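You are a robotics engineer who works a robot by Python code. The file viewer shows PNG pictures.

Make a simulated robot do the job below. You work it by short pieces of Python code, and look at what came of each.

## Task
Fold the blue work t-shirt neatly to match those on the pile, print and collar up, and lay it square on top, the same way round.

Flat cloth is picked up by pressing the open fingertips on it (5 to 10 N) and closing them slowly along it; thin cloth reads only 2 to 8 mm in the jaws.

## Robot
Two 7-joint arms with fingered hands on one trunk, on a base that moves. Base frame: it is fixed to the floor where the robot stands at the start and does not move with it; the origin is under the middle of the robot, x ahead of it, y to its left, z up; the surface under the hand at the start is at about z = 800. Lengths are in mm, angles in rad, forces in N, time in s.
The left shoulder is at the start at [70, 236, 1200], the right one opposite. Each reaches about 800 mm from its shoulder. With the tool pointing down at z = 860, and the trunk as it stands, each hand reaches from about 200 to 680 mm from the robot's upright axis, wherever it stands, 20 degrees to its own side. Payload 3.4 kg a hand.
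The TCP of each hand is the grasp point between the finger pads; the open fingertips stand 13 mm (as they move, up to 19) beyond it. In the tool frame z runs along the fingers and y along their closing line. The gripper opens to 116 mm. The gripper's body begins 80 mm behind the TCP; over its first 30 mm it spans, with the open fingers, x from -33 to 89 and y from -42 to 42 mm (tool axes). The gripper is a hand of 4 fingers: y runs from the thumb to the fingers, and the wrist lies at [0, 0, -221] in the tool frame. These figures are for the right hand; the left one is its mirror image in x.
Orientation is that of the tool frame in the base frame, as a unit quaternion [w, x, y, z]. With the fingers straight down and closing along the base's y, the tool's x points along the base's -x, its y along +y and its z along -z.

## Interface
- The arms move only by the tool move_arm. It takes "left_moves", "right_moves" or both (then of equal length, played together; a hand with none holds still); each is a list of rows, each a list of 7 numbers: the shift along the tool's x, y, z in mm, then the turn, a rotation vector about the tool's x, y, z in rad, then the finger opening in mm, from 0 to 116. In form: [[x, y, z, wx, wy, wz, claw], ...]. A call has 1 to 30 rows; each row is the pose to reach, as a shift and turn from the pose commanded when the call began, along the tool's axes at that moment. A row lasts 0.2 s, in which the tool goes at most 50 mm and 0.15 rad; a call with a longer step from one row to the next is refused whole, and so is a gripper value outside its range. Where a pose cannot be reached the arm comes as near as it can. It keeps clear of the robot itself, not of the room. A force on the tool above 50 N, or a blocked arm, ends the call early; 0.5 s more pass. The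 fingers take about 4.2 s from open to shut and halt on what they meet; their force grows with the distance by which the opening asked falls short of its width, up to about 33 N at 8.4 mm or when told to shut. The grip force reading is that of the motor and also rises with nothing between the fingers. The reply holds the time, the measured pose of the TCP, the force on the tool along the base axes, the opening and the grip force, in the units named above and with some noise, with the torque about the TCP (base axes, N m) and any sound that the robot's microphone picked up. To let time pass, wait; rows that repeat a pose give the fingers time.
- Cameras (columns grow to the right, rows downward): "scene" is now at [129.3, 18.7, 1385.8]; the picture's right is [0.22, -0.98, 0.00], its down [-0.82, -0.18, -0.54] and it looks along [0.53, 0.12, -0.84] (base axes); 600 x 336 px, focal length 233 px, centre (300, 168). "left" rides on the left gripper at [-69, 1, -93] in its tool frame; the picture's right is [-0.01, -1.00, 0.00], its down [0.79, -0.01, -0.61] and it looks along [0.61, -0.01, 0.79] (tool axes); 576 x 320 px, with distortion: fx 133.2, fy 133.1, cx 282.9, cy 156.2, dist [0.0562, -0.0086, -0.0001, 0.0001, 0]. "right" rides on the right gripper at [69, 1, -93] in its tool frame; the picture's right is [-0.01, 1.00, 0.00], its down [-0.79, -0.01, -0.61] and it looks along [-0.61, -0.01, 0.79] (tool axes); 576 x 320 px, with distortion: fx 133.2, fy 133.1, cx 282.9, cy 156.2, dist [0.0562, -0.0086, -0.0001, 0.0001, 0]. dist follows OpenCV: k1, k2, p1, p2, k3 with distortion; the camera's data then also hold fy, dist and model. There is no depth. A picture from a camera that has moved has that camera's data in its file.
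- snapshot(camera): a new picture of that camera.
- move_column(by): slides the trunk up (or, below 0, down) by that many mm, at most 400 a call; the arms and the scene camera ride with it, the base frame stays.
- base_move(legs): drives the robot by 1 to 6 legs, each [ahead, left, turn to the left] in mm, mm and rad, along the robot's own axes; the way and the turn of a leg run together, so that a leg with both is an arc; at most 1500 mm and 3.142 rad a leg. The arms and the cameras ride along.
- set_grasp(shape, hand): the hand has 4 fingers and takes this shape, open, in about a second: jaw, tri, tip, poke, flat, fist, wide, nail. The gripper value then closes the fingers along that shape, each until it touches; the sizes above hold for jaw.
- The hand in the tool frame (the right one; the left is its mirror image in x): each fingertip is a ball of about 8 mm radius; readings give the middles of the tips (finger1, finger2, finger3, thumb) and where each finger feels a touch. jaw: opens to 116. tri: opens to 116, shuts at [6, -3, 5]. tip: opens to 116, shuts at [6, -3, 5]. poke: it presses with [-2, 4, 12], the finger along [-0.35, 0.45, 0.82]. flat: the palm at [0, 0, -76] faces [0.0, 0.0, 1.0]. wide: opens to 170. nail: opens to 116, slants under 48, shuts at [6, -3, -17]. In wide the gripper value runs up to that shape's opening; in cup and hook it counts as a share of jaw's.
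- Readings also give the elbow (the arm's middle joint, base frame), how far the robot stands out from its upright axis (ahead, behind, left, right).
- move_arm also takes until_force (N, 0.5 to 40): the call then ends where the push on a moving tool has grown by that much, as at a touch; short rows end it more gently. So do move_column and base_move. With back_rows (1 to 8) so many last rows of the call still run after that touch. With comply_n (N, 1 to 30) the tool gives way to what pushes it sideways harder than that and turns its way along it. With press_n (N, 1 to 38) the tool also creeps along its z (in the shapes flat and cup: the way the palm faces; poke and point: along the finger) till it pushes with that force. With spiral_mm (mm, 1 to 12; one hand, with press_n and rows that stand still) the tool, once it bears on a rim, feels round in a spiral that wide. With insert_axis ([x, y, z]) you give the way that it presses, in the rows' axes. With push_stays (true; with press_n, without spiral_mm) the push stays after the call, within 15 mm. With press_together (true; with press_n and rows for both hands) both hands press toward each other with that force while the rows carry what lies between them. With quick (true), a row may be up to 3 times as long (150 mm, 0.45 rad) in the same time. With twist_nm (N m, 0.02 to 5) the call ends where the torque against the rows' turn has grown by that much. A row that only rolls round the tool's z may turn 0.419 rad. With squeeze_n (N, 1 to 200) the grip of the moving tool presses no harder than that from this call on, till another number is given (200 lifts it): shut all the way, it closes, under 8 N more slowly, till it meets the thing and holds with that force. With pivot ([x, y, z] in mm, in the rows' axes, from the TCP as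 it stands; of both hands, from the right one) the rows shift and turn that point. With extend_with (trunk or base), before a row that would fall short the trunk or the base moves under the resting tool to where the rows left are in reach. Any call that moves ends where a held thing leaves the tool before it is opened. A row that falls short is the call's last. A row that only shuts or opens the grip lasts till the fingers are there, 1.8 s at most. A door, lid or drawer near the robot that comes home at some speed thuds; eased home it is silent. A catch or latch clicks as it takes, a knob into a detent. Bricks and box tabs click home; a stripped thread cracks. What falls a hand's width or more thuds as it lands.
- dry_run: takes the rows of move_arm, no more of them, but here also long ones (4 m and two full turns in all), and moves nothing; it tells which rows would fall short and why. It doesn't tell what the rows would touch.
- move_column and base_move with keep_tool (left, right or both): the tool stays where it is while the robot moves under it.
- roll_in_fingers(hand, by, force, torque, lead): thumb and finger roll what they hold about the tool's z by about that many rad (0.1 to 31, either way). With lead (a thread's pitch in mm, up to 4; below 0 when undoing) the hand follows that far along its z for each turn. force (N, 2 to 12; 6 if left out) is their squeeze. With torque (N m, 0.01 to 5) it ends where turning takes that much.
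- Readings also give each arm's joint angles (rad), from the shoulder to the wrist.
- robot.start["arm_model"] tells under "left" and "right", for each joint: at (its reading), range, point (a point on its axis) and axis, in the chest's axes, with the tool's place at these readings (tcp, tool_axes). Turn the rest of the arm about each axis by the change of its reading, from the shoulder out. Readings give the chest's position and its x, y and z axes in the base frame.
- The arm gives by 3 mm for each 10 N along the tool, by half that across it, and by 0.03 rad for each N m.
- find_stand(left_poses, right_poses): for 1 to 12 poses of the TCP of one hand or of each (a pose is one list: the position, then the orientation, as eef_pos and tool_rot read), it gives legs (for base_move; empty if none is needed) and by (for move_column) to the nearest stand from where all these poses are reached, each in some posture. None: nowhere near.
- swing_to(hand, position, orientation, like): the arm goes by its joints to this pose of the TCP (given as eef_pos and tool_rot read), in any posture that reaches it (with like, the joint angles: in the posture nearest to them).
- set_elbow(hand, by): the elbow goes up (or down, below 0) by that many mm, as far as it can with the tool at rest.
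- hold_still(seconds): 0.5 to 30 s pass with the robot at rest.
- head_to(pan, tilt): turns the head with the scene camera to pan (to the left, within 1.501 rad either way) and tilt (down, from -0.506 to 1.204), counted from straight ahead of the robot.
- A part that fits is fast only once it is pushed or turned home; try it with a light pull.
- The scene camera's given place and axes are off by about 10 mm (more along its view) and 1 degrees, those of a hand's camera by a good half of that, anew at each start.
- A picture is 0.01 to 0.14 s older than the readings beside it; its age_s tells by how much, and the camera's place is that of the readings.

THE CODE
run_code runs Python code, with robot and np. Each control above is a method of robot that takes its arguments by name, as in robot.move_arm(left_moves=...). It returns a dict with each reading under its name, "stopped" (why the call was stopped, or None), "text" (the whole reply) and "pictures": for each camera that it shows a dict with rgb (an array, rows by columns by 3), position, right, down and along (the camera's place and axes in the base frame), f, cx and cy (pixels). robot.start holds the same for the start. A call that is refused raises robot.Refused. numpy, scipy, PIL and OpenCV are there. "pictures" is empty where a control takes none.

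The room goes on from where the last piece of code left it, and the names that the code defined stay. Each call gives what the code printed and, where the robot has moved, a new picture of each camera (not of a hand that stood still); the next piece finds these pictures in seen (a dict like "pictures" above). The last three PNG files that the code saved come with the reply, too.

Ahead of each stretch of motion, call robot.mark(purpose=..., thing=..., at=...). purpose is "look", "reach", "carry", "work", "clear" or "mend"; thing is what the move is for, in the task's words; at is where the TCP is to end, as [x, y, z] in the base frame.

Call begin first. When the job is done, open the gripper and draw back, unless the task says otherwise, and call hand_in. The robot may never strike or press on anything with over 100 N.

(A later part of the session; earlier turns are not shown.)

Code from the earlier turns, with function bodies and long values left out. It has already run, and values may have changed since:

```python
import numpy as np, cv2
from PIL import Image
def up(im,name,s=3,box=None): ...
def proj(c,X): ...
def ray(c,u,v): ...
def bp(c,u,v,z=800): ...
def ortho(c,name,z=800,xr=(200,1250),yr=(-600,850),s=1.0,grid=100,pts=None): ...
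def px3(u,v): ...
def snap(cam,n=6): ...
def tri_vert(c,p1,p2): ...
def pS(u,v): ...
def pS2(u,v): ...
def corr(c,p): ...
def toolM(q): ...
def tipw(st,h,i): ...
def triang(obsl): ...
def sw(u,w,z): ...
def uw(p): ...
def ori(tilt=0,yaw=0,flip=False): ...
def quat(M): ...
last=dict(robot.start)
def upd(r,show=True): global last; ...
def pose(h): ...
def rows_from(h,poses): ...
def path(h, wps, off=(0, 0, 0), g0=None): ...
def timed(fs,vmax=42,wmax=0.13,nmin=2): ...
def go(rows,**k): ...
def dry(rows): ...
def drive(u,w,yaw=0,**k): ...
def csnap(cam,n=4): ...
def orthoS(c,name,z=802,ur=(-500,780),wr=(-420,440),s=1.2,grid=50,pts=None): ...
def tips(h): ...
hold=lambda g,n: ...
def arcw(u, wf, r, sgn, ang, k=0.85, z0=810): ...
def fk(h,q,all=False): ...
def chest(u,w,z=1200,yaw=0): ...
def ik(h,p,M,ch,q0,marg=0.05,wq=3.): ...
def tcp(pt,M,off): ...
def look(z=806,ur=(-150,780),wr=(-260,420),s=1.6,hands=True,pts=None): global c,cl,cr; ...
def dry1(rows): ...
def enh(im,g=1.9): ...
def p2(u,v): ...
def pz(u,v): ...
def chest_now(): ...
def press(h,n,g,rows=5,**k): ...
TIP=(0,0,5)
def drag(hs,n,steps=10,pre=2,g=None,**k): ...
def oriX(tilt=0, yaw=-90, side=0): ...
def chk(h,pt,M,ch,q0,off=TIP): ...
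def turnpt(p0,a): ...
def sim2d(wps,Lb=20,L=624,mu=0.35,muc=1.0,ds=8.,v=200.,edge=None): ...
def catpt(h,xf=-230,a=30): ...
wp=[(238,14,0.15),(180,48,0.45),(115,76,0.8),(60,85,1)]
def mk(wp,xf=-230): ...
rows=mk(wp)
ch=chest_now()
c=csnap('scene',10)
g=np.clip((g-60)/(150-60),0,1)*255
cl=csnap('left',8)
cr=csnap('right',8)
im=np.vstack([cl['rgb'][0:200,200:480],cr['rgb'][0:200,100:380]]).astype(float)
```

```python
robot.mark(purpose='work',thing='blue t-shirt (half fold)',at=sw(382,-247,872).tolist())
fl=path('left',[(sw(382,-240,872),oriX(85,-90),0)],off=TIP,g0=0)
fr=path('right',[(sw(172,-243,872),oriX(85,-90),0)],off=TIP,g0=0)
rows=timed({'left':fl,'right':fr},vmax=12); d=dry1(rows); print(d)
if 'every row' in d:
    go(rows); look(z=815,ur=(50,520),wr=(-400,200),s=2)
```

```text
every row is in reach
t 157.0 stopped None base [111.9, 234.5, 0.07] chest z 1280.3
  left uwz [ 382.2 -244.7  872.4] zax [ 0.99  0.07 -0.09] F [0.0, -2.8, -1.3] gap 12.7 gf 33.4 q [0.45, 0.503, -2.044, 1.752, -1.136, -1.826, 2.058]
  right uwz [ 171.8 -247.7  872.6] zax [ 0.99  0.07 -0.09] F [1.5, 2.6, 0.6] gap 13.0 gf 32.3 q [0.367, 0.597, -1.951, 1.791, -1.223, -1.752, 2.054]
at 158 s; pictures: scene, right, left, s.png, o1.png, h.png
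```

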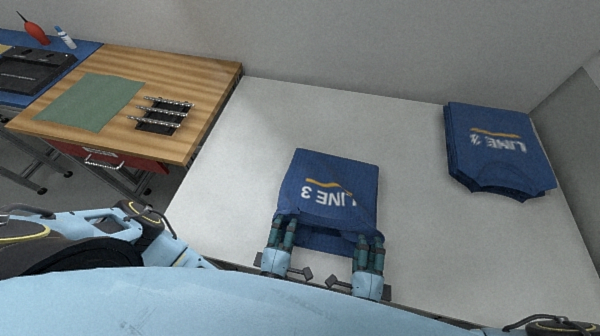

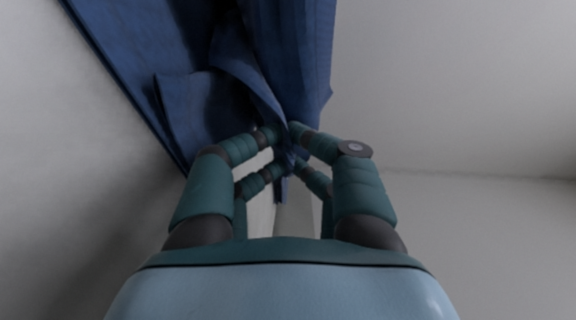

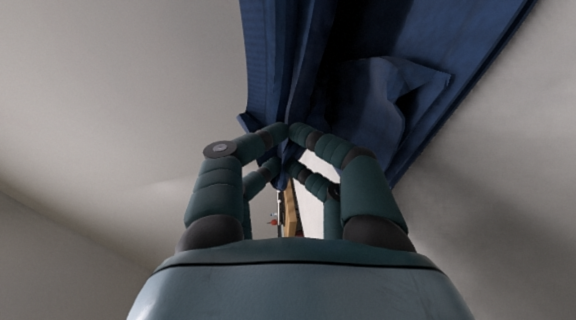

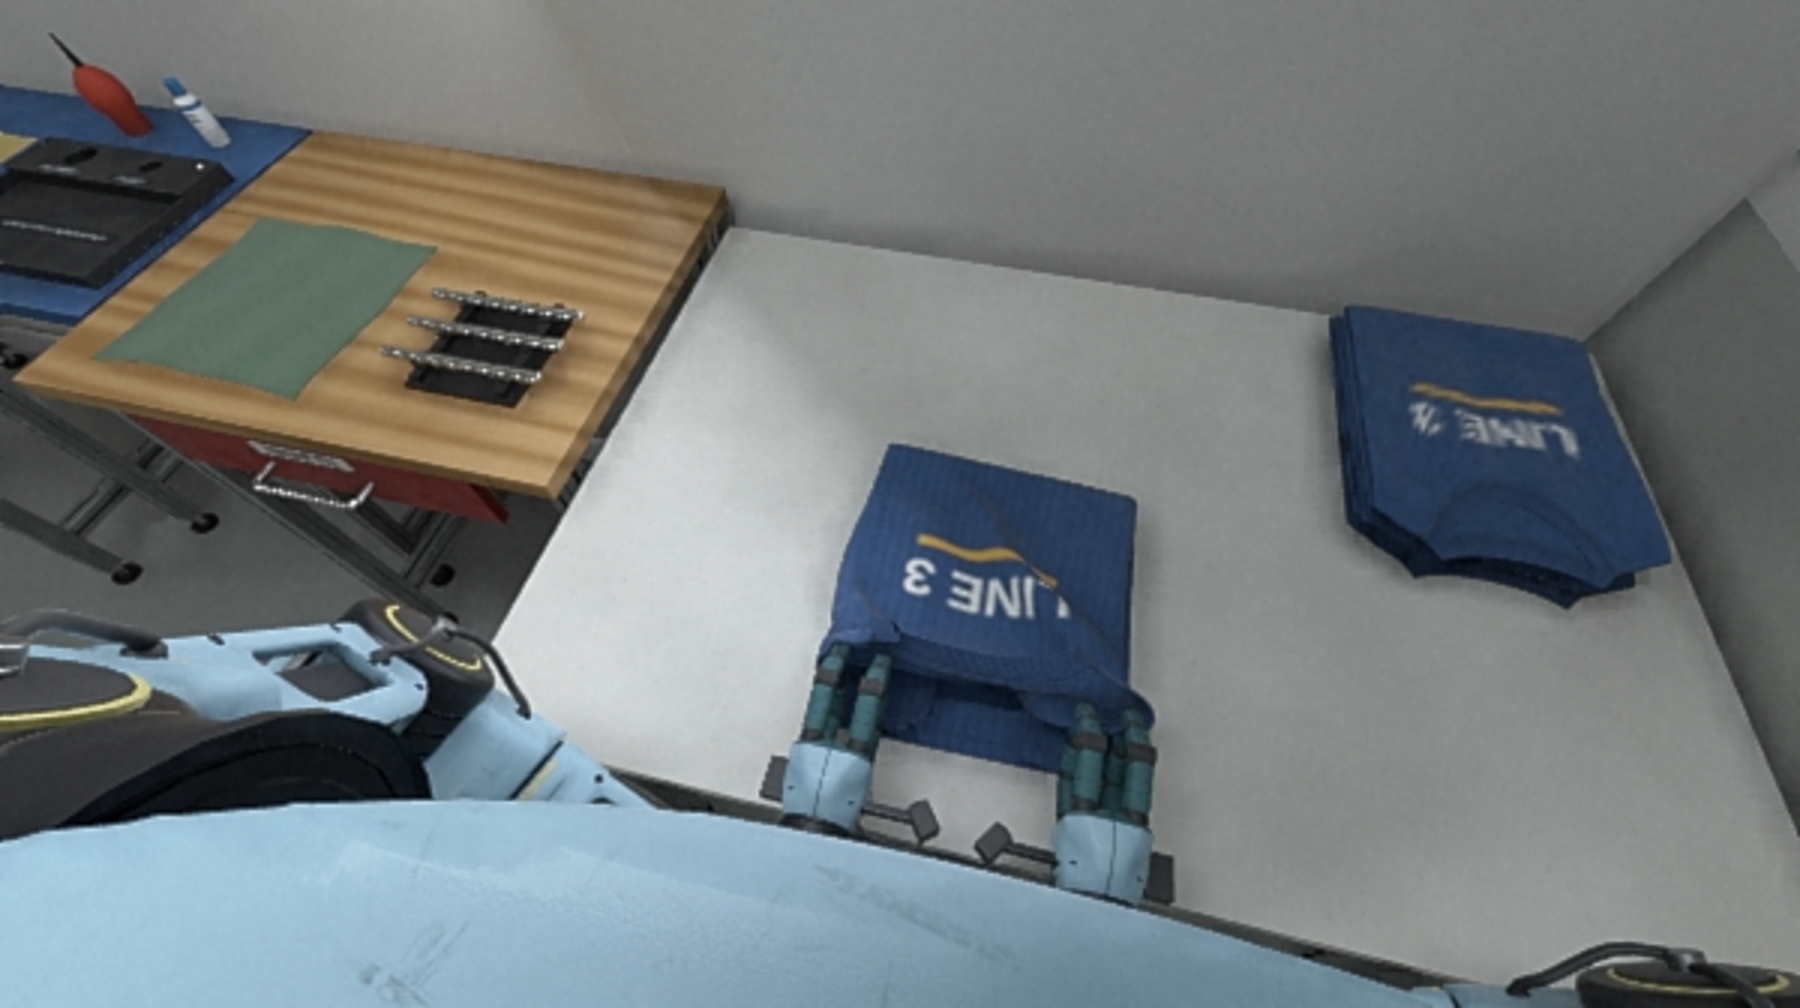

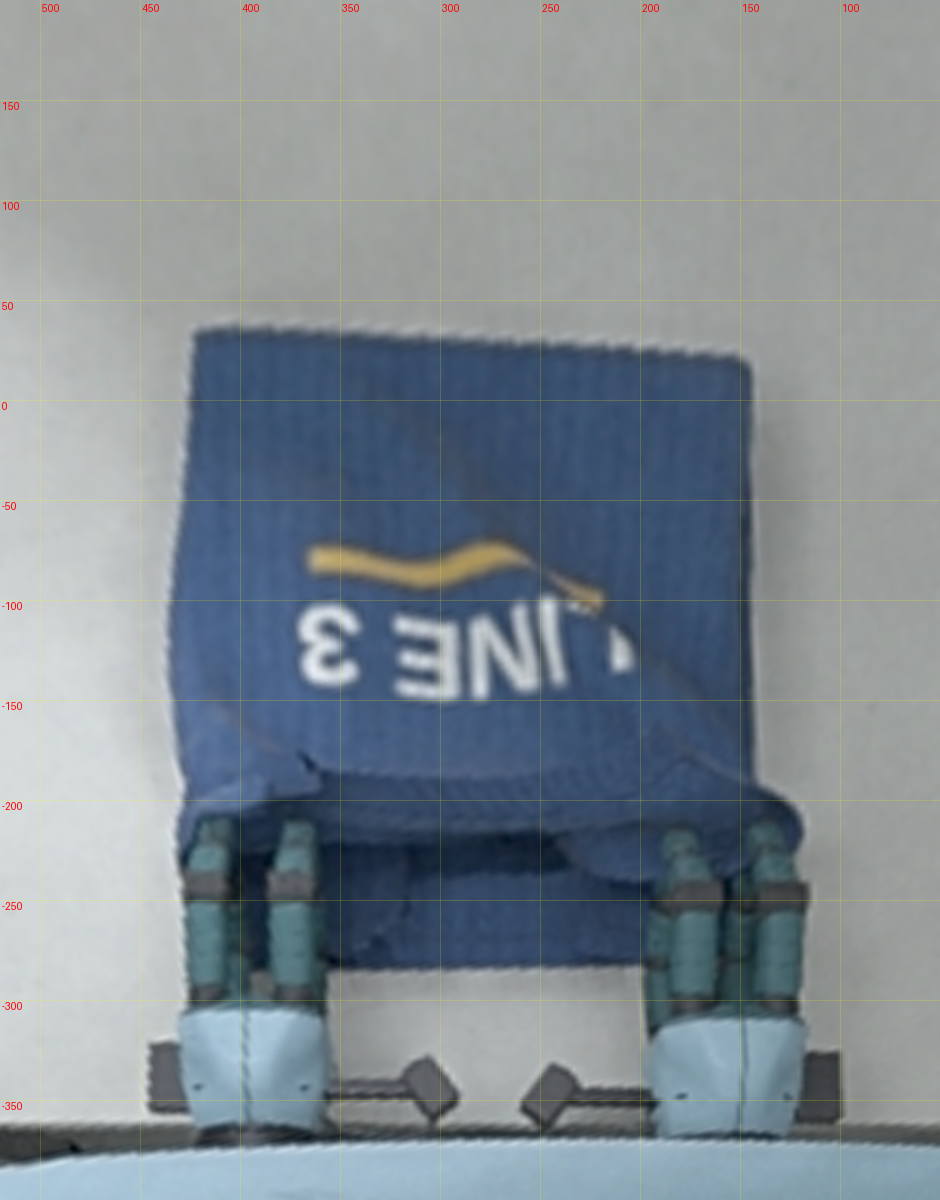

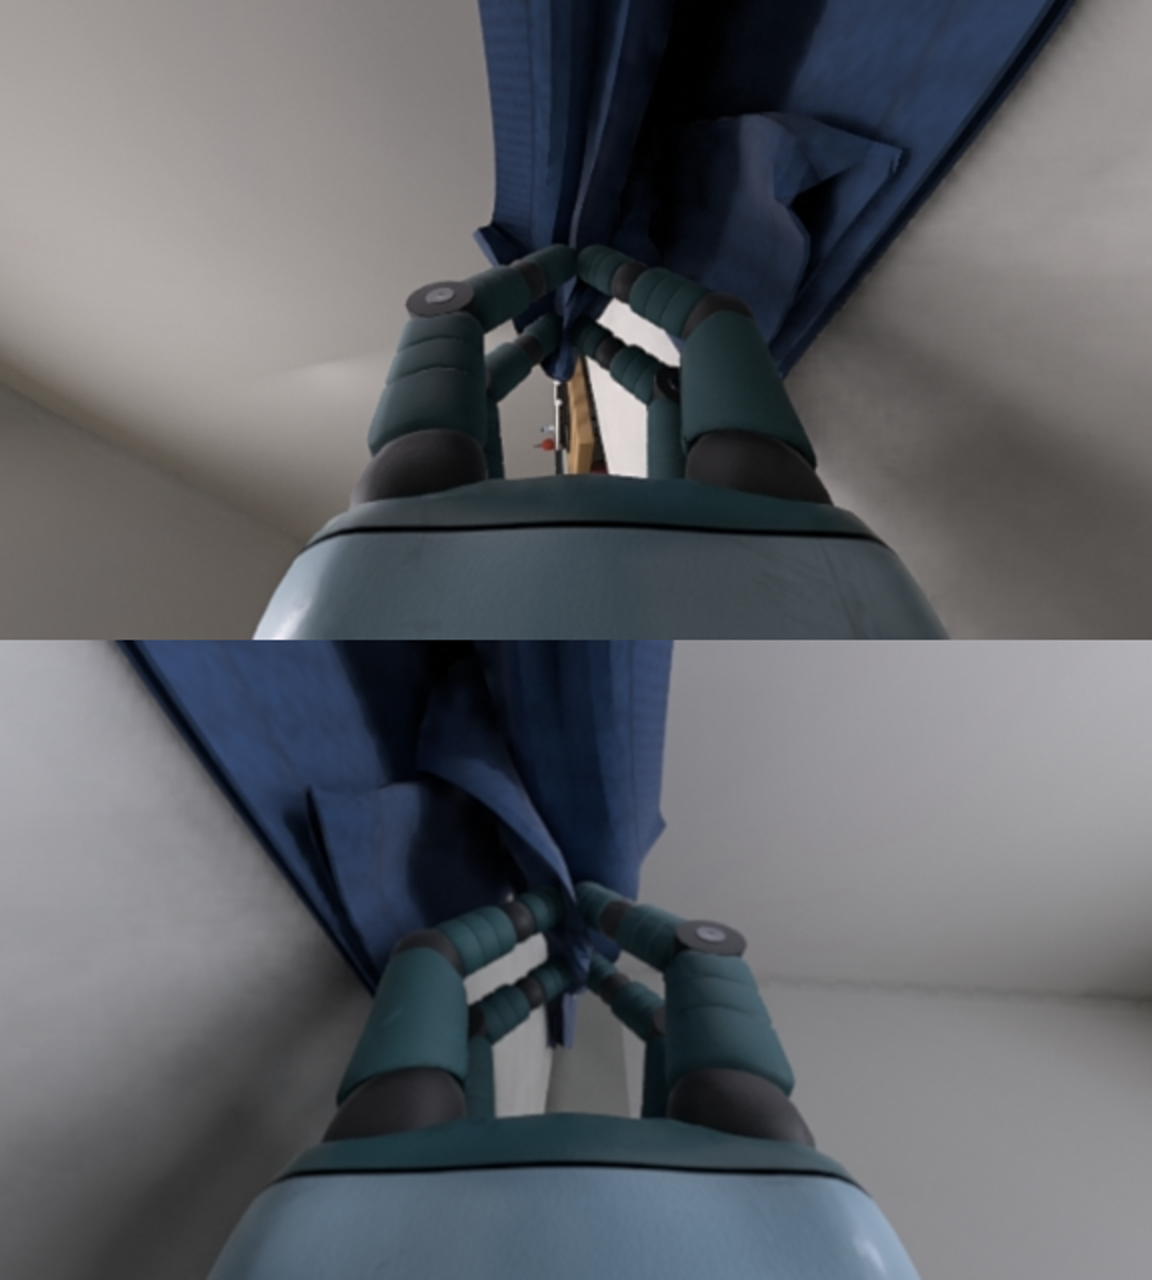

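```python
robot.mark(purpose='clear',thing='blue t-shirt',at=sw(385,-335,890).tolist())
def rel(h,u0,w0,du):
    L=[(w0,871,85,8),(w0-1,870,85,16),(w0-4,869,85,24),(w0-12,868,84,30),(w0-30,869,82,32),(w0-52,873,78,32),(w0-72,880,73,32),(w0-86,888,68,32),(w0-90,892,66,32)]
    out=[]
    for i,(w,z,t,g) in enumerate(L):
        M=oriX(t,-90); out.append((tcp(sw(u0+du*max(0,i-3)/5,w,z),M,TIP),M,g))
    return rows_from(h,out)
rows={'left_moves':rel('left',382,-240,6),'right_moves':rel('right',172,-243,-4)}
d=dry1(rows); print(d)
if 'every row' in d:
    go(rows); look(z=815,ur=(50,520),wr=(-400,200),s=2)
```

```text
every row is in reach
t 161.4 stopped None base [111.9, 234.5, 0.07] chest z 1280.3
  left uwz [ 388.3 -334.2  893.8] zax [ 0.91  0.06 -0.41] F [-0.7, -1.7, -0.8] gap 31.5 gf 0.0 q [0.126, 0.693, -1.869, 2.133, -1.187, -1.728, 1.794]
  right uwz [ 168.1 -337.   893.3] zax [ 0.91  0.07 -0.4 ] F [0.4, 0.9, 0.5] gap 31.7 gf 0.0 q [0.173, 0.742, -1.93, 2.152, -1.187, -1.749, 1.836]
at 161 s; pictures: scene, right, left, s.png, o1.png, h.png
```

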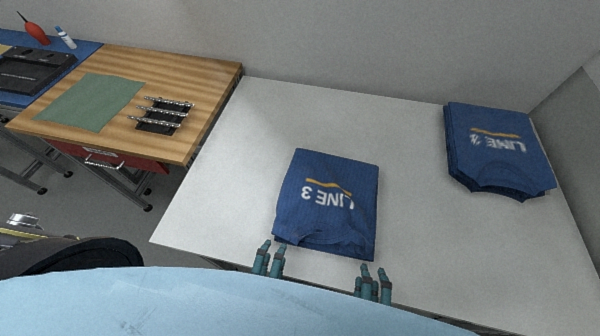

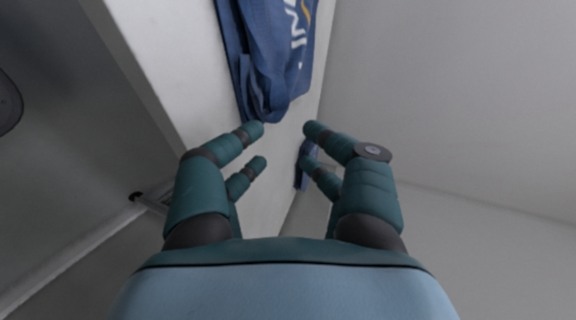

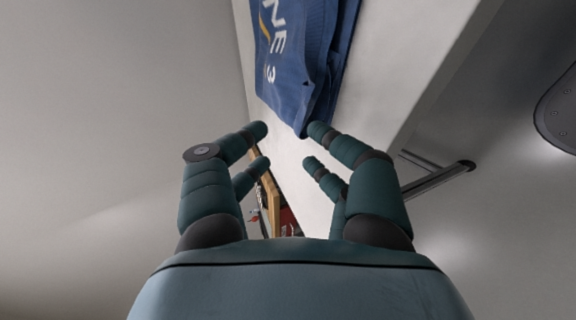

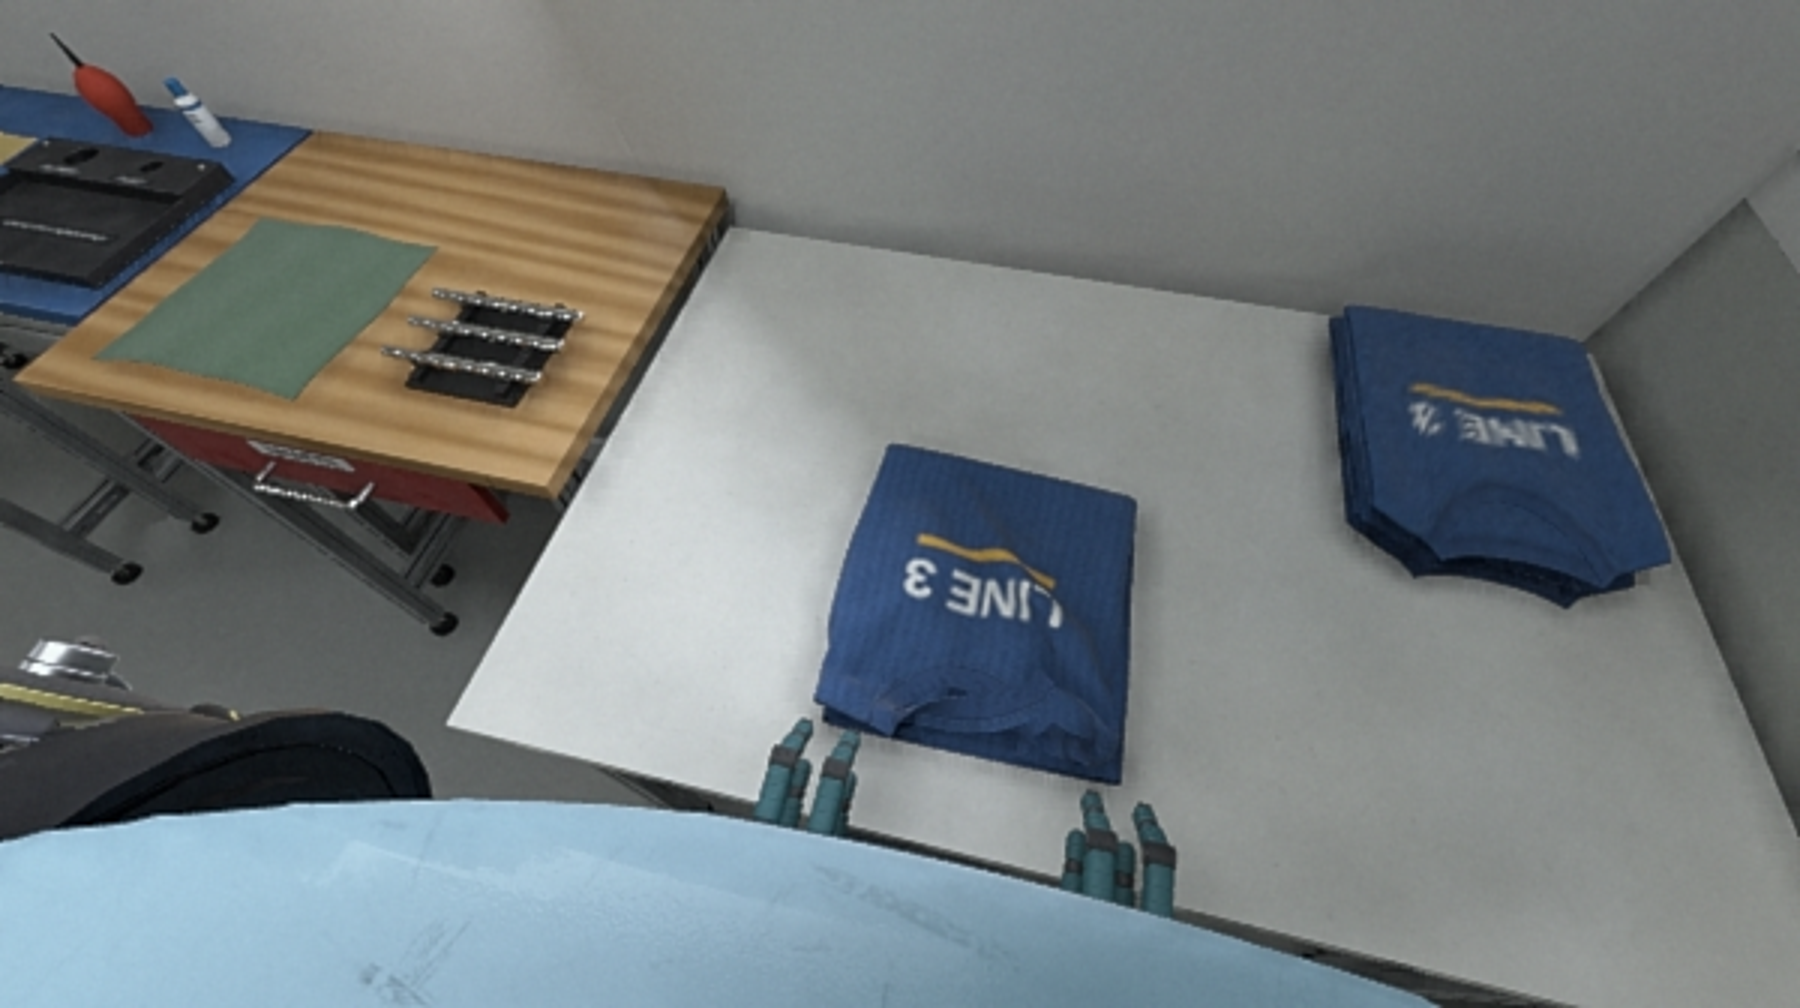

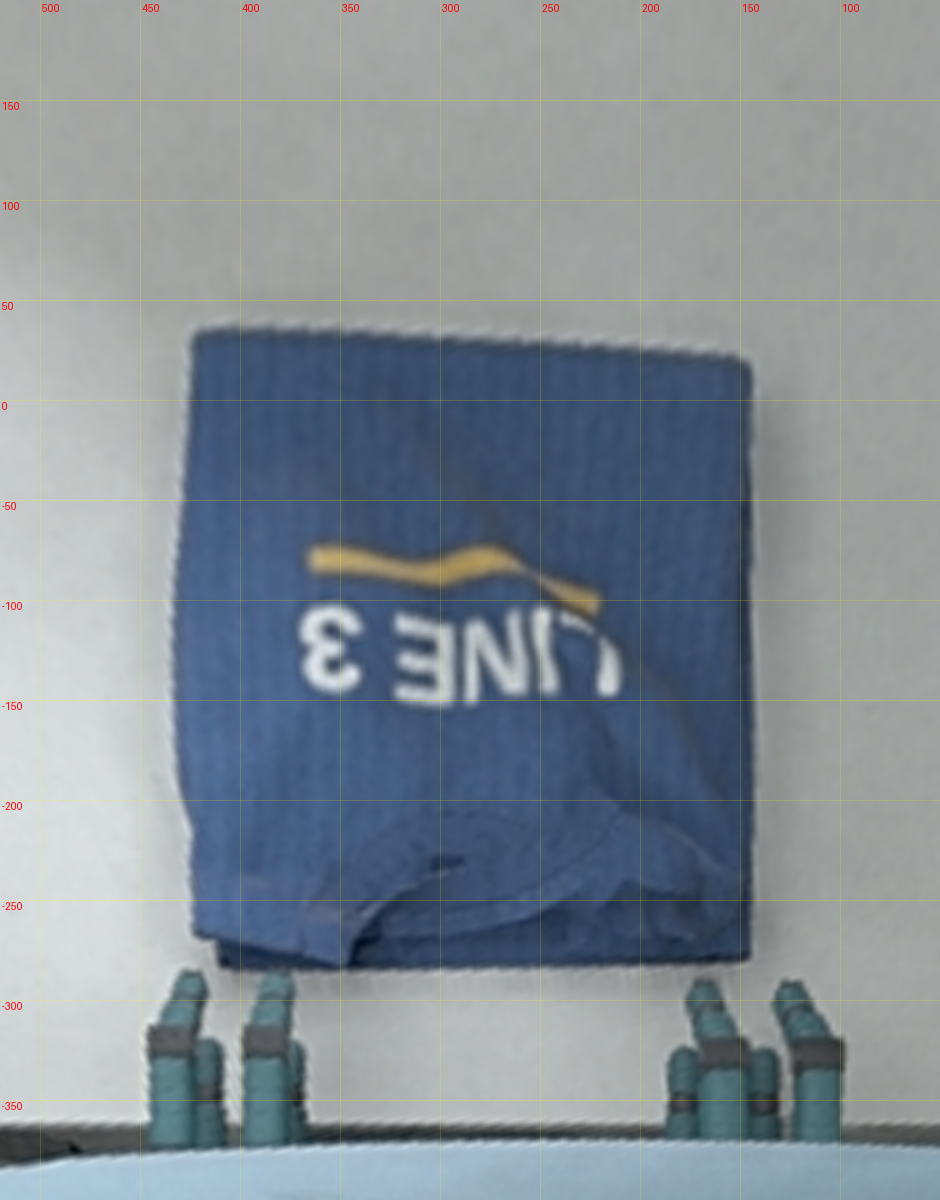

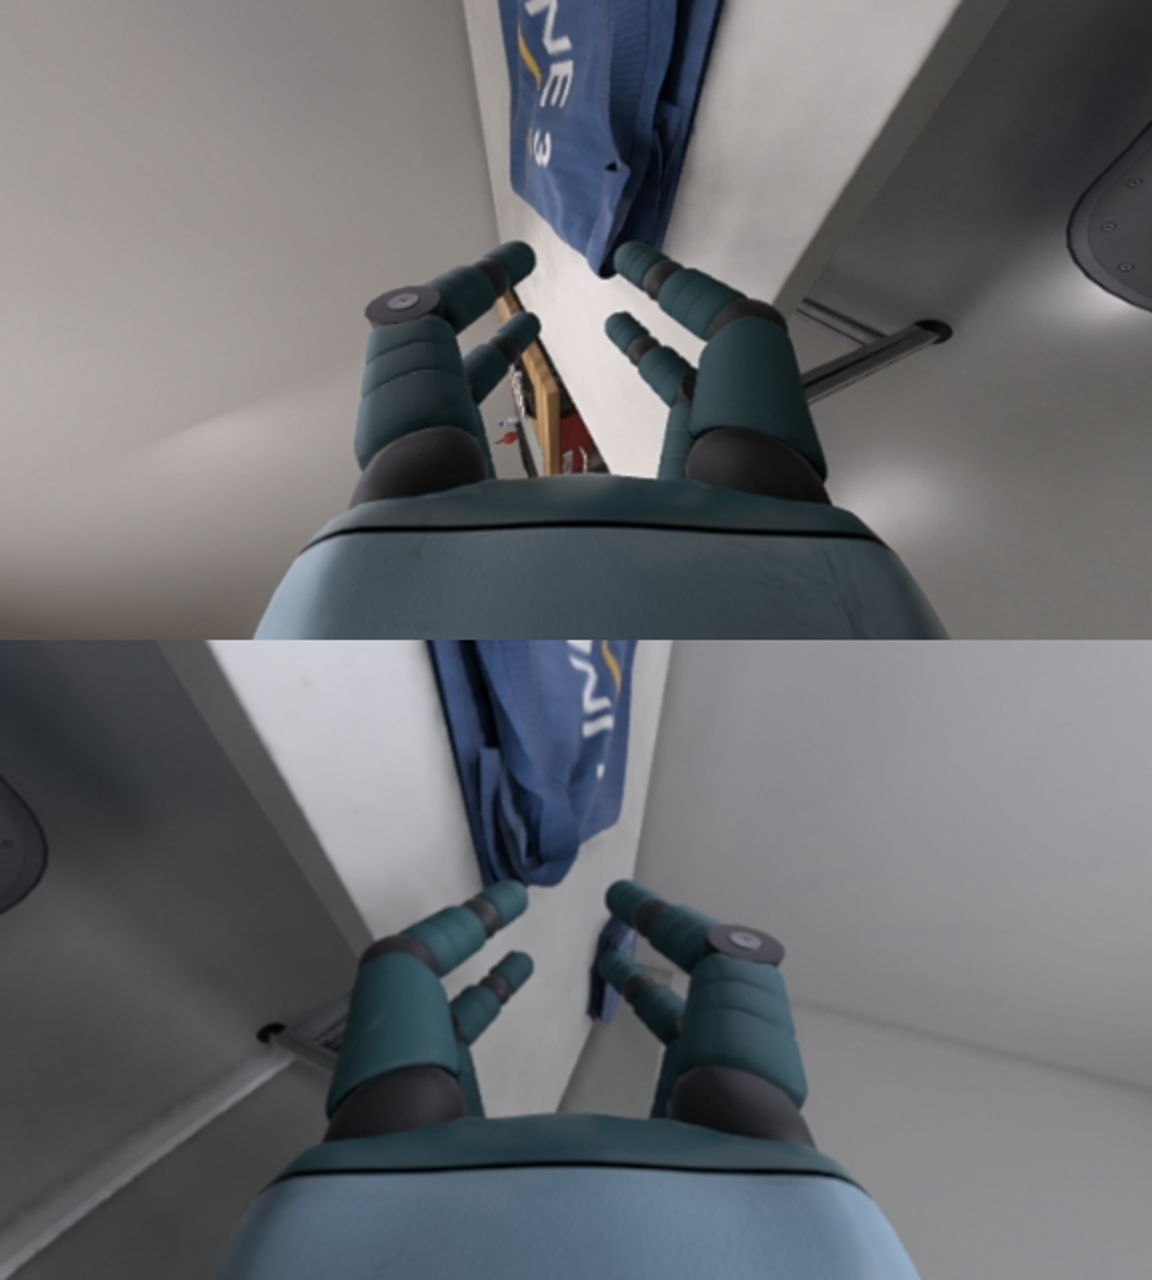

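```python
c=csnap('scene',12)
def gam(im,m=170,p=0.7): return (255*np.clip(im.astype(float)/m,0,1)**p).astype(np.uint8)
def bl(im,lo=60,hi=150): return (np.clip((im[...,2].astype(float)-lo)/(hi-lo),0,1)*255).astype(np.uint8)
Image.fromarray(bl(c['rgb'][140:270,262:392],45,145)).resize((1300,1300),Image.LANCZOS).save('z.png')
cl=csnap('left',10);cr=csnap('right',10)
a=np.rot90(cl['rgb'][0:160,235:375],-1); b=np.rot90(cr['rgb'][0:160,200:340],1)
Image.fromarray(gam(np.hstack([a,b]))).resize((1920,840),Image.LANCZOS).save('h.png')
```

```text
at 161 s; pictures: z.png, h.png
```

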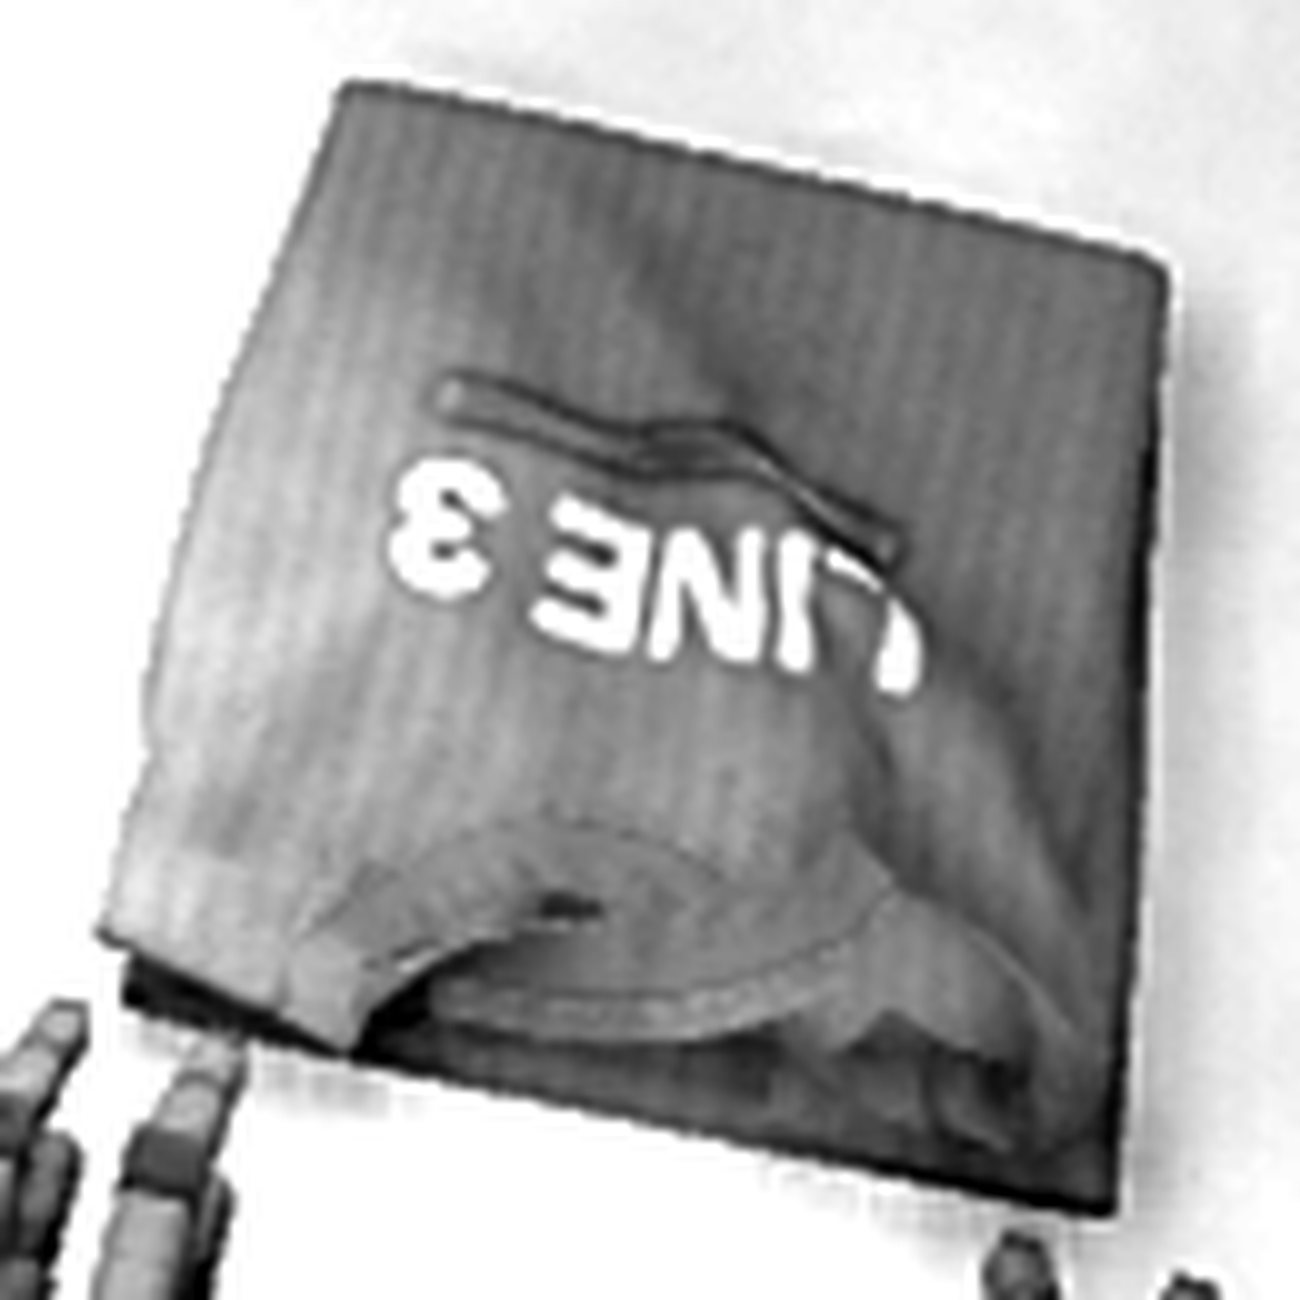

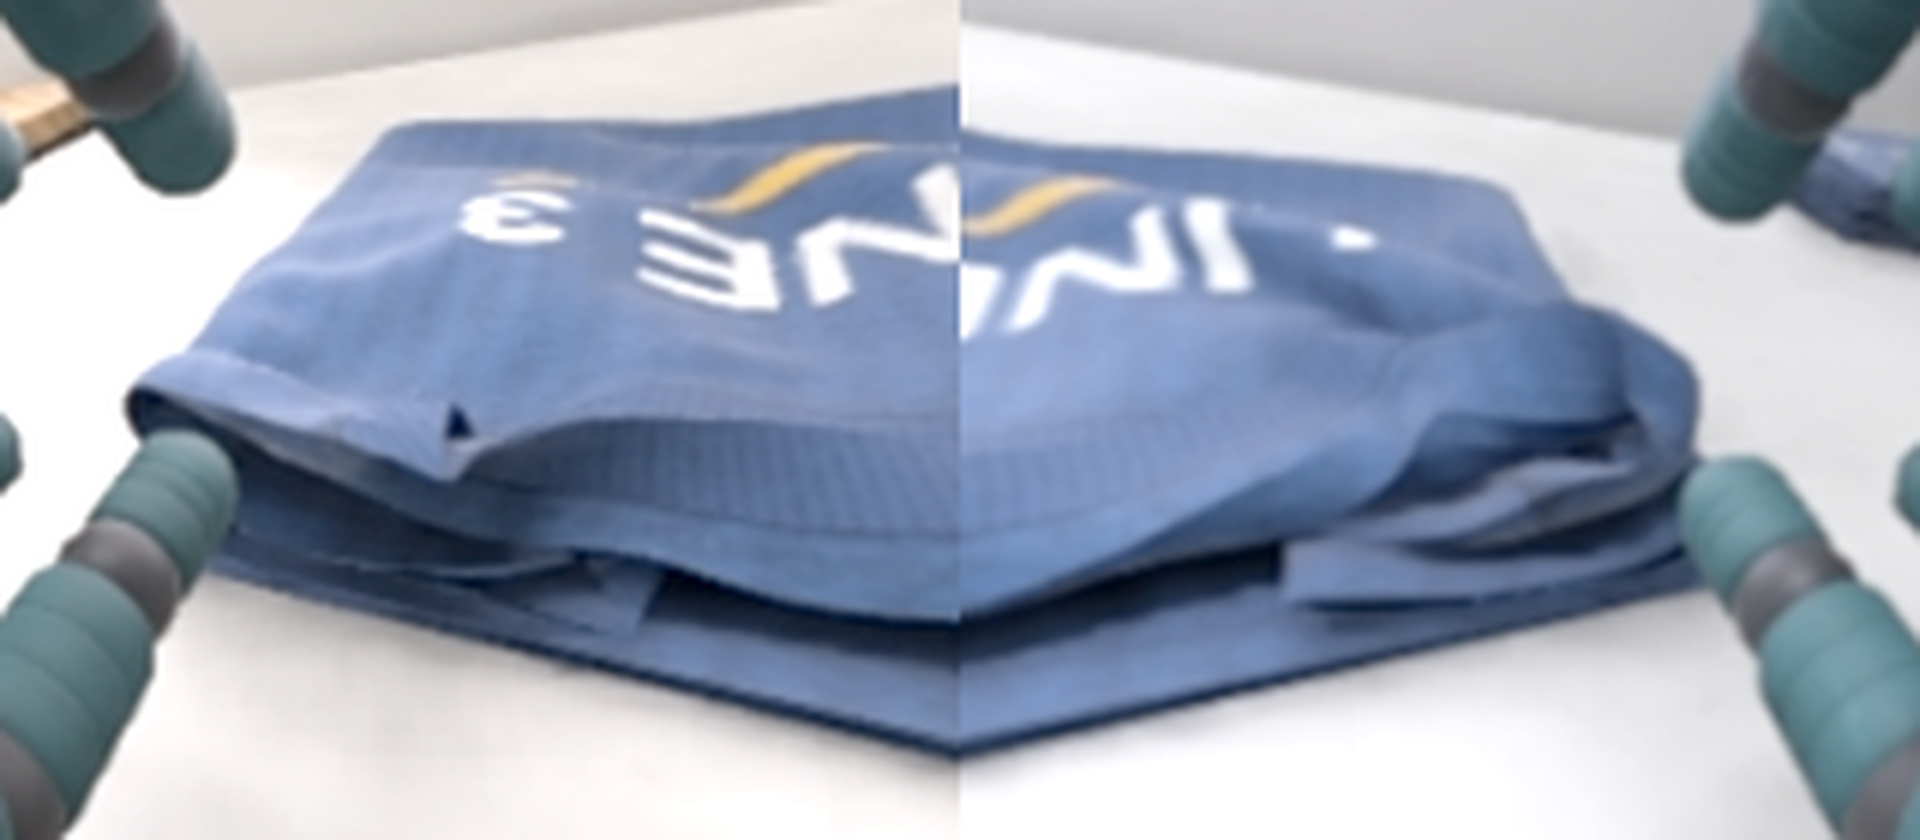

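```python
S=lambda x,y:(262+x/10-.5,140+y/10-.5)
Lp=lambda x,y:(235+y/6-.5,159.5-x/6)
Rp=lambda x,y:(339.5-y/6,(x-960)/6-.5)
def tri(obs):
    A=np.zeros((3,3));b=np.zeros(3);R=[]
    for cam,px in obs:
        r=ray(cam,*px); r=r/np.linalg.norm(r); P=np.eye(3)-np.outer(r,r); A+=P; b+=P@cam['position']; R.append((P,cam['position']))
    x=np.linalg.solve(A,b); return uw(x).round(),[round(float(np.linalg.norm(P@(x-p))),1) for P,p in R]
print('stripe peak',tri([(c,S(720,445)),(cl,Lp(860,150)),(cr,Rp(1085,187))]))
print('stripe low',tri([(c,S(620,455)),(cl,Lp(710,208)),(cr,Rp(965,228))]))
print('I near',tri([(c,S(792,665)),(cr,Rp(1232,288))]))
print('I far',tri([(c,S(800,535)),(cr,Rp(1205,203))]))
print('E near-right',tri([(c,S(625,655)),(cl,Lp(775,305))]))
print('3',tri([(c,S(440,595)),(cl,Lp(510,240))]))
print('L near',tri([(c,S(900,690)),(cr,Rp(1352,243))]))
print('left neck',tri([(c,S(350,1045)),(cl,Lp(448,478))]))
print('left shoulder',tri([(c,S(100,930)),(cl,Lp(130,398))]))
print('fold left',tri([(c,S(345,88)),(cl,Lp(395,128))]))
print('fold right',tri([(c,S(1160,262)),(cr,Rp(1500,187))]))
print('right neck',tri([(c,S(850,835)),(cr,Rp(1385,342))]))
print('right shoulder notch',tri([(c,S(885,1012)),(cr,Rp(1432,412))]))
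print('right shoulder b',tri([(c,S(1020,1055)),(cr,Rp(1630,415))]))
print('right loft',tri([(c,S(990,935)),(cr,Rp(1590,310))]))
```

```text
stripe peak (array([276., -89., 832.]), [2.0, 4.0, 2.3])
stripe low (array([304., -88., 816.]), [2.7, 2.3, 3.7])
I near (array([ 246., -151.,  827.]), [1.5, 1.5])
I far (array([ 251., -116.,  840.]), [0.4, 0.4])
E near-right (array([ 294., -150.,  808.]), [0.3, 0.3])
3 (array([ 351., -153.,  829.]), [0.3, 0.3])
L near (array([ 219., -160.,  845.]), [0.1, 0.1])
left neck (array([ 346., -285.,  835.]), [0.1, 0.1])
left shoulder (array([ 418., -271.,  835.]), [0.1, 0.1])
fold left (array([420.,  24., 825.]), [0.3, 0.3])
fold right (array([149.,  15., 822.]), [0.1, 0.1])
right neck (array([ 220., -200.,  832.]), [5.7, 5.7])
right shoulder notch (array([ 211., -247.,  837.]), [1.0, 1.0])
right shoulder b (array([ 173., -251.,  835.]), [3.5, 3.5])
right loft (array([ 183., -228.,  853.]), [7.6, 7.6])
at 161 s; pictures: none, as the robot has not moved
```

```python
robot.mark(purpose='mend',thing='collar of the blue t-shirt',at=sw(228,-190,885).tolist())
fl=path('left',[(sw(372,-250,900),oriX(45,-90),34),(sw(340,-160,895),oriX(15,-90),38),(sw(320,-112,870),oriX(0,-90),40)],off=TIP,g0=32)
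fr=path('right',[(sw(172,-280,897),oriX(54,-90),22),(sw(195,-225,895),oriX(36,-90),10),(sw(226,-190,885),oriX(22,-90),2)],off=TIP,g0=32)
rows=timed({'left':fl,'right':fr}); d=dry1(rows); print(len(rows['left_moves']),d)
if 'every row' in d:
    go(rows); cl=csnap('left',8);cr=csnap('right',8)
    Image.fromarray(gam(np.vstack([cl['rgb'],cr['rgb']]),200,.8)).resize((1440,1600),Image.BICUBIC).save('h.png')
    orthoS(cr,'o3.png',z=828,ur=(120,340),wr=(-340,-100),s=4,grid=20)
```

```text
11 every row is in reach
t 165.0 stopped None base [111.9, 234.5, 0.07] chest z 1280.1
  left uwz [ 319.5 -112.6  875. ] zax [-0. -0. -1.] F [-1.0, -0.3, -0.5] gap 38.5 gf 0.1 q [0.668, 0.216, -1.0, 1.508, 0.67, -1.712, 0.955]
  right uwz [ 225.7 -192.4  889.7] zax [ 0.37  0.03 -0.93] F [-0.6, 0.4, 0.1] gap 0.0 gf 3.0 q [0.548, 0.557, -1.295, 2.142, 0.304, -1.634, 1.351]
at 165 s; pictures: scene, right, left, h.png, o3.png
```

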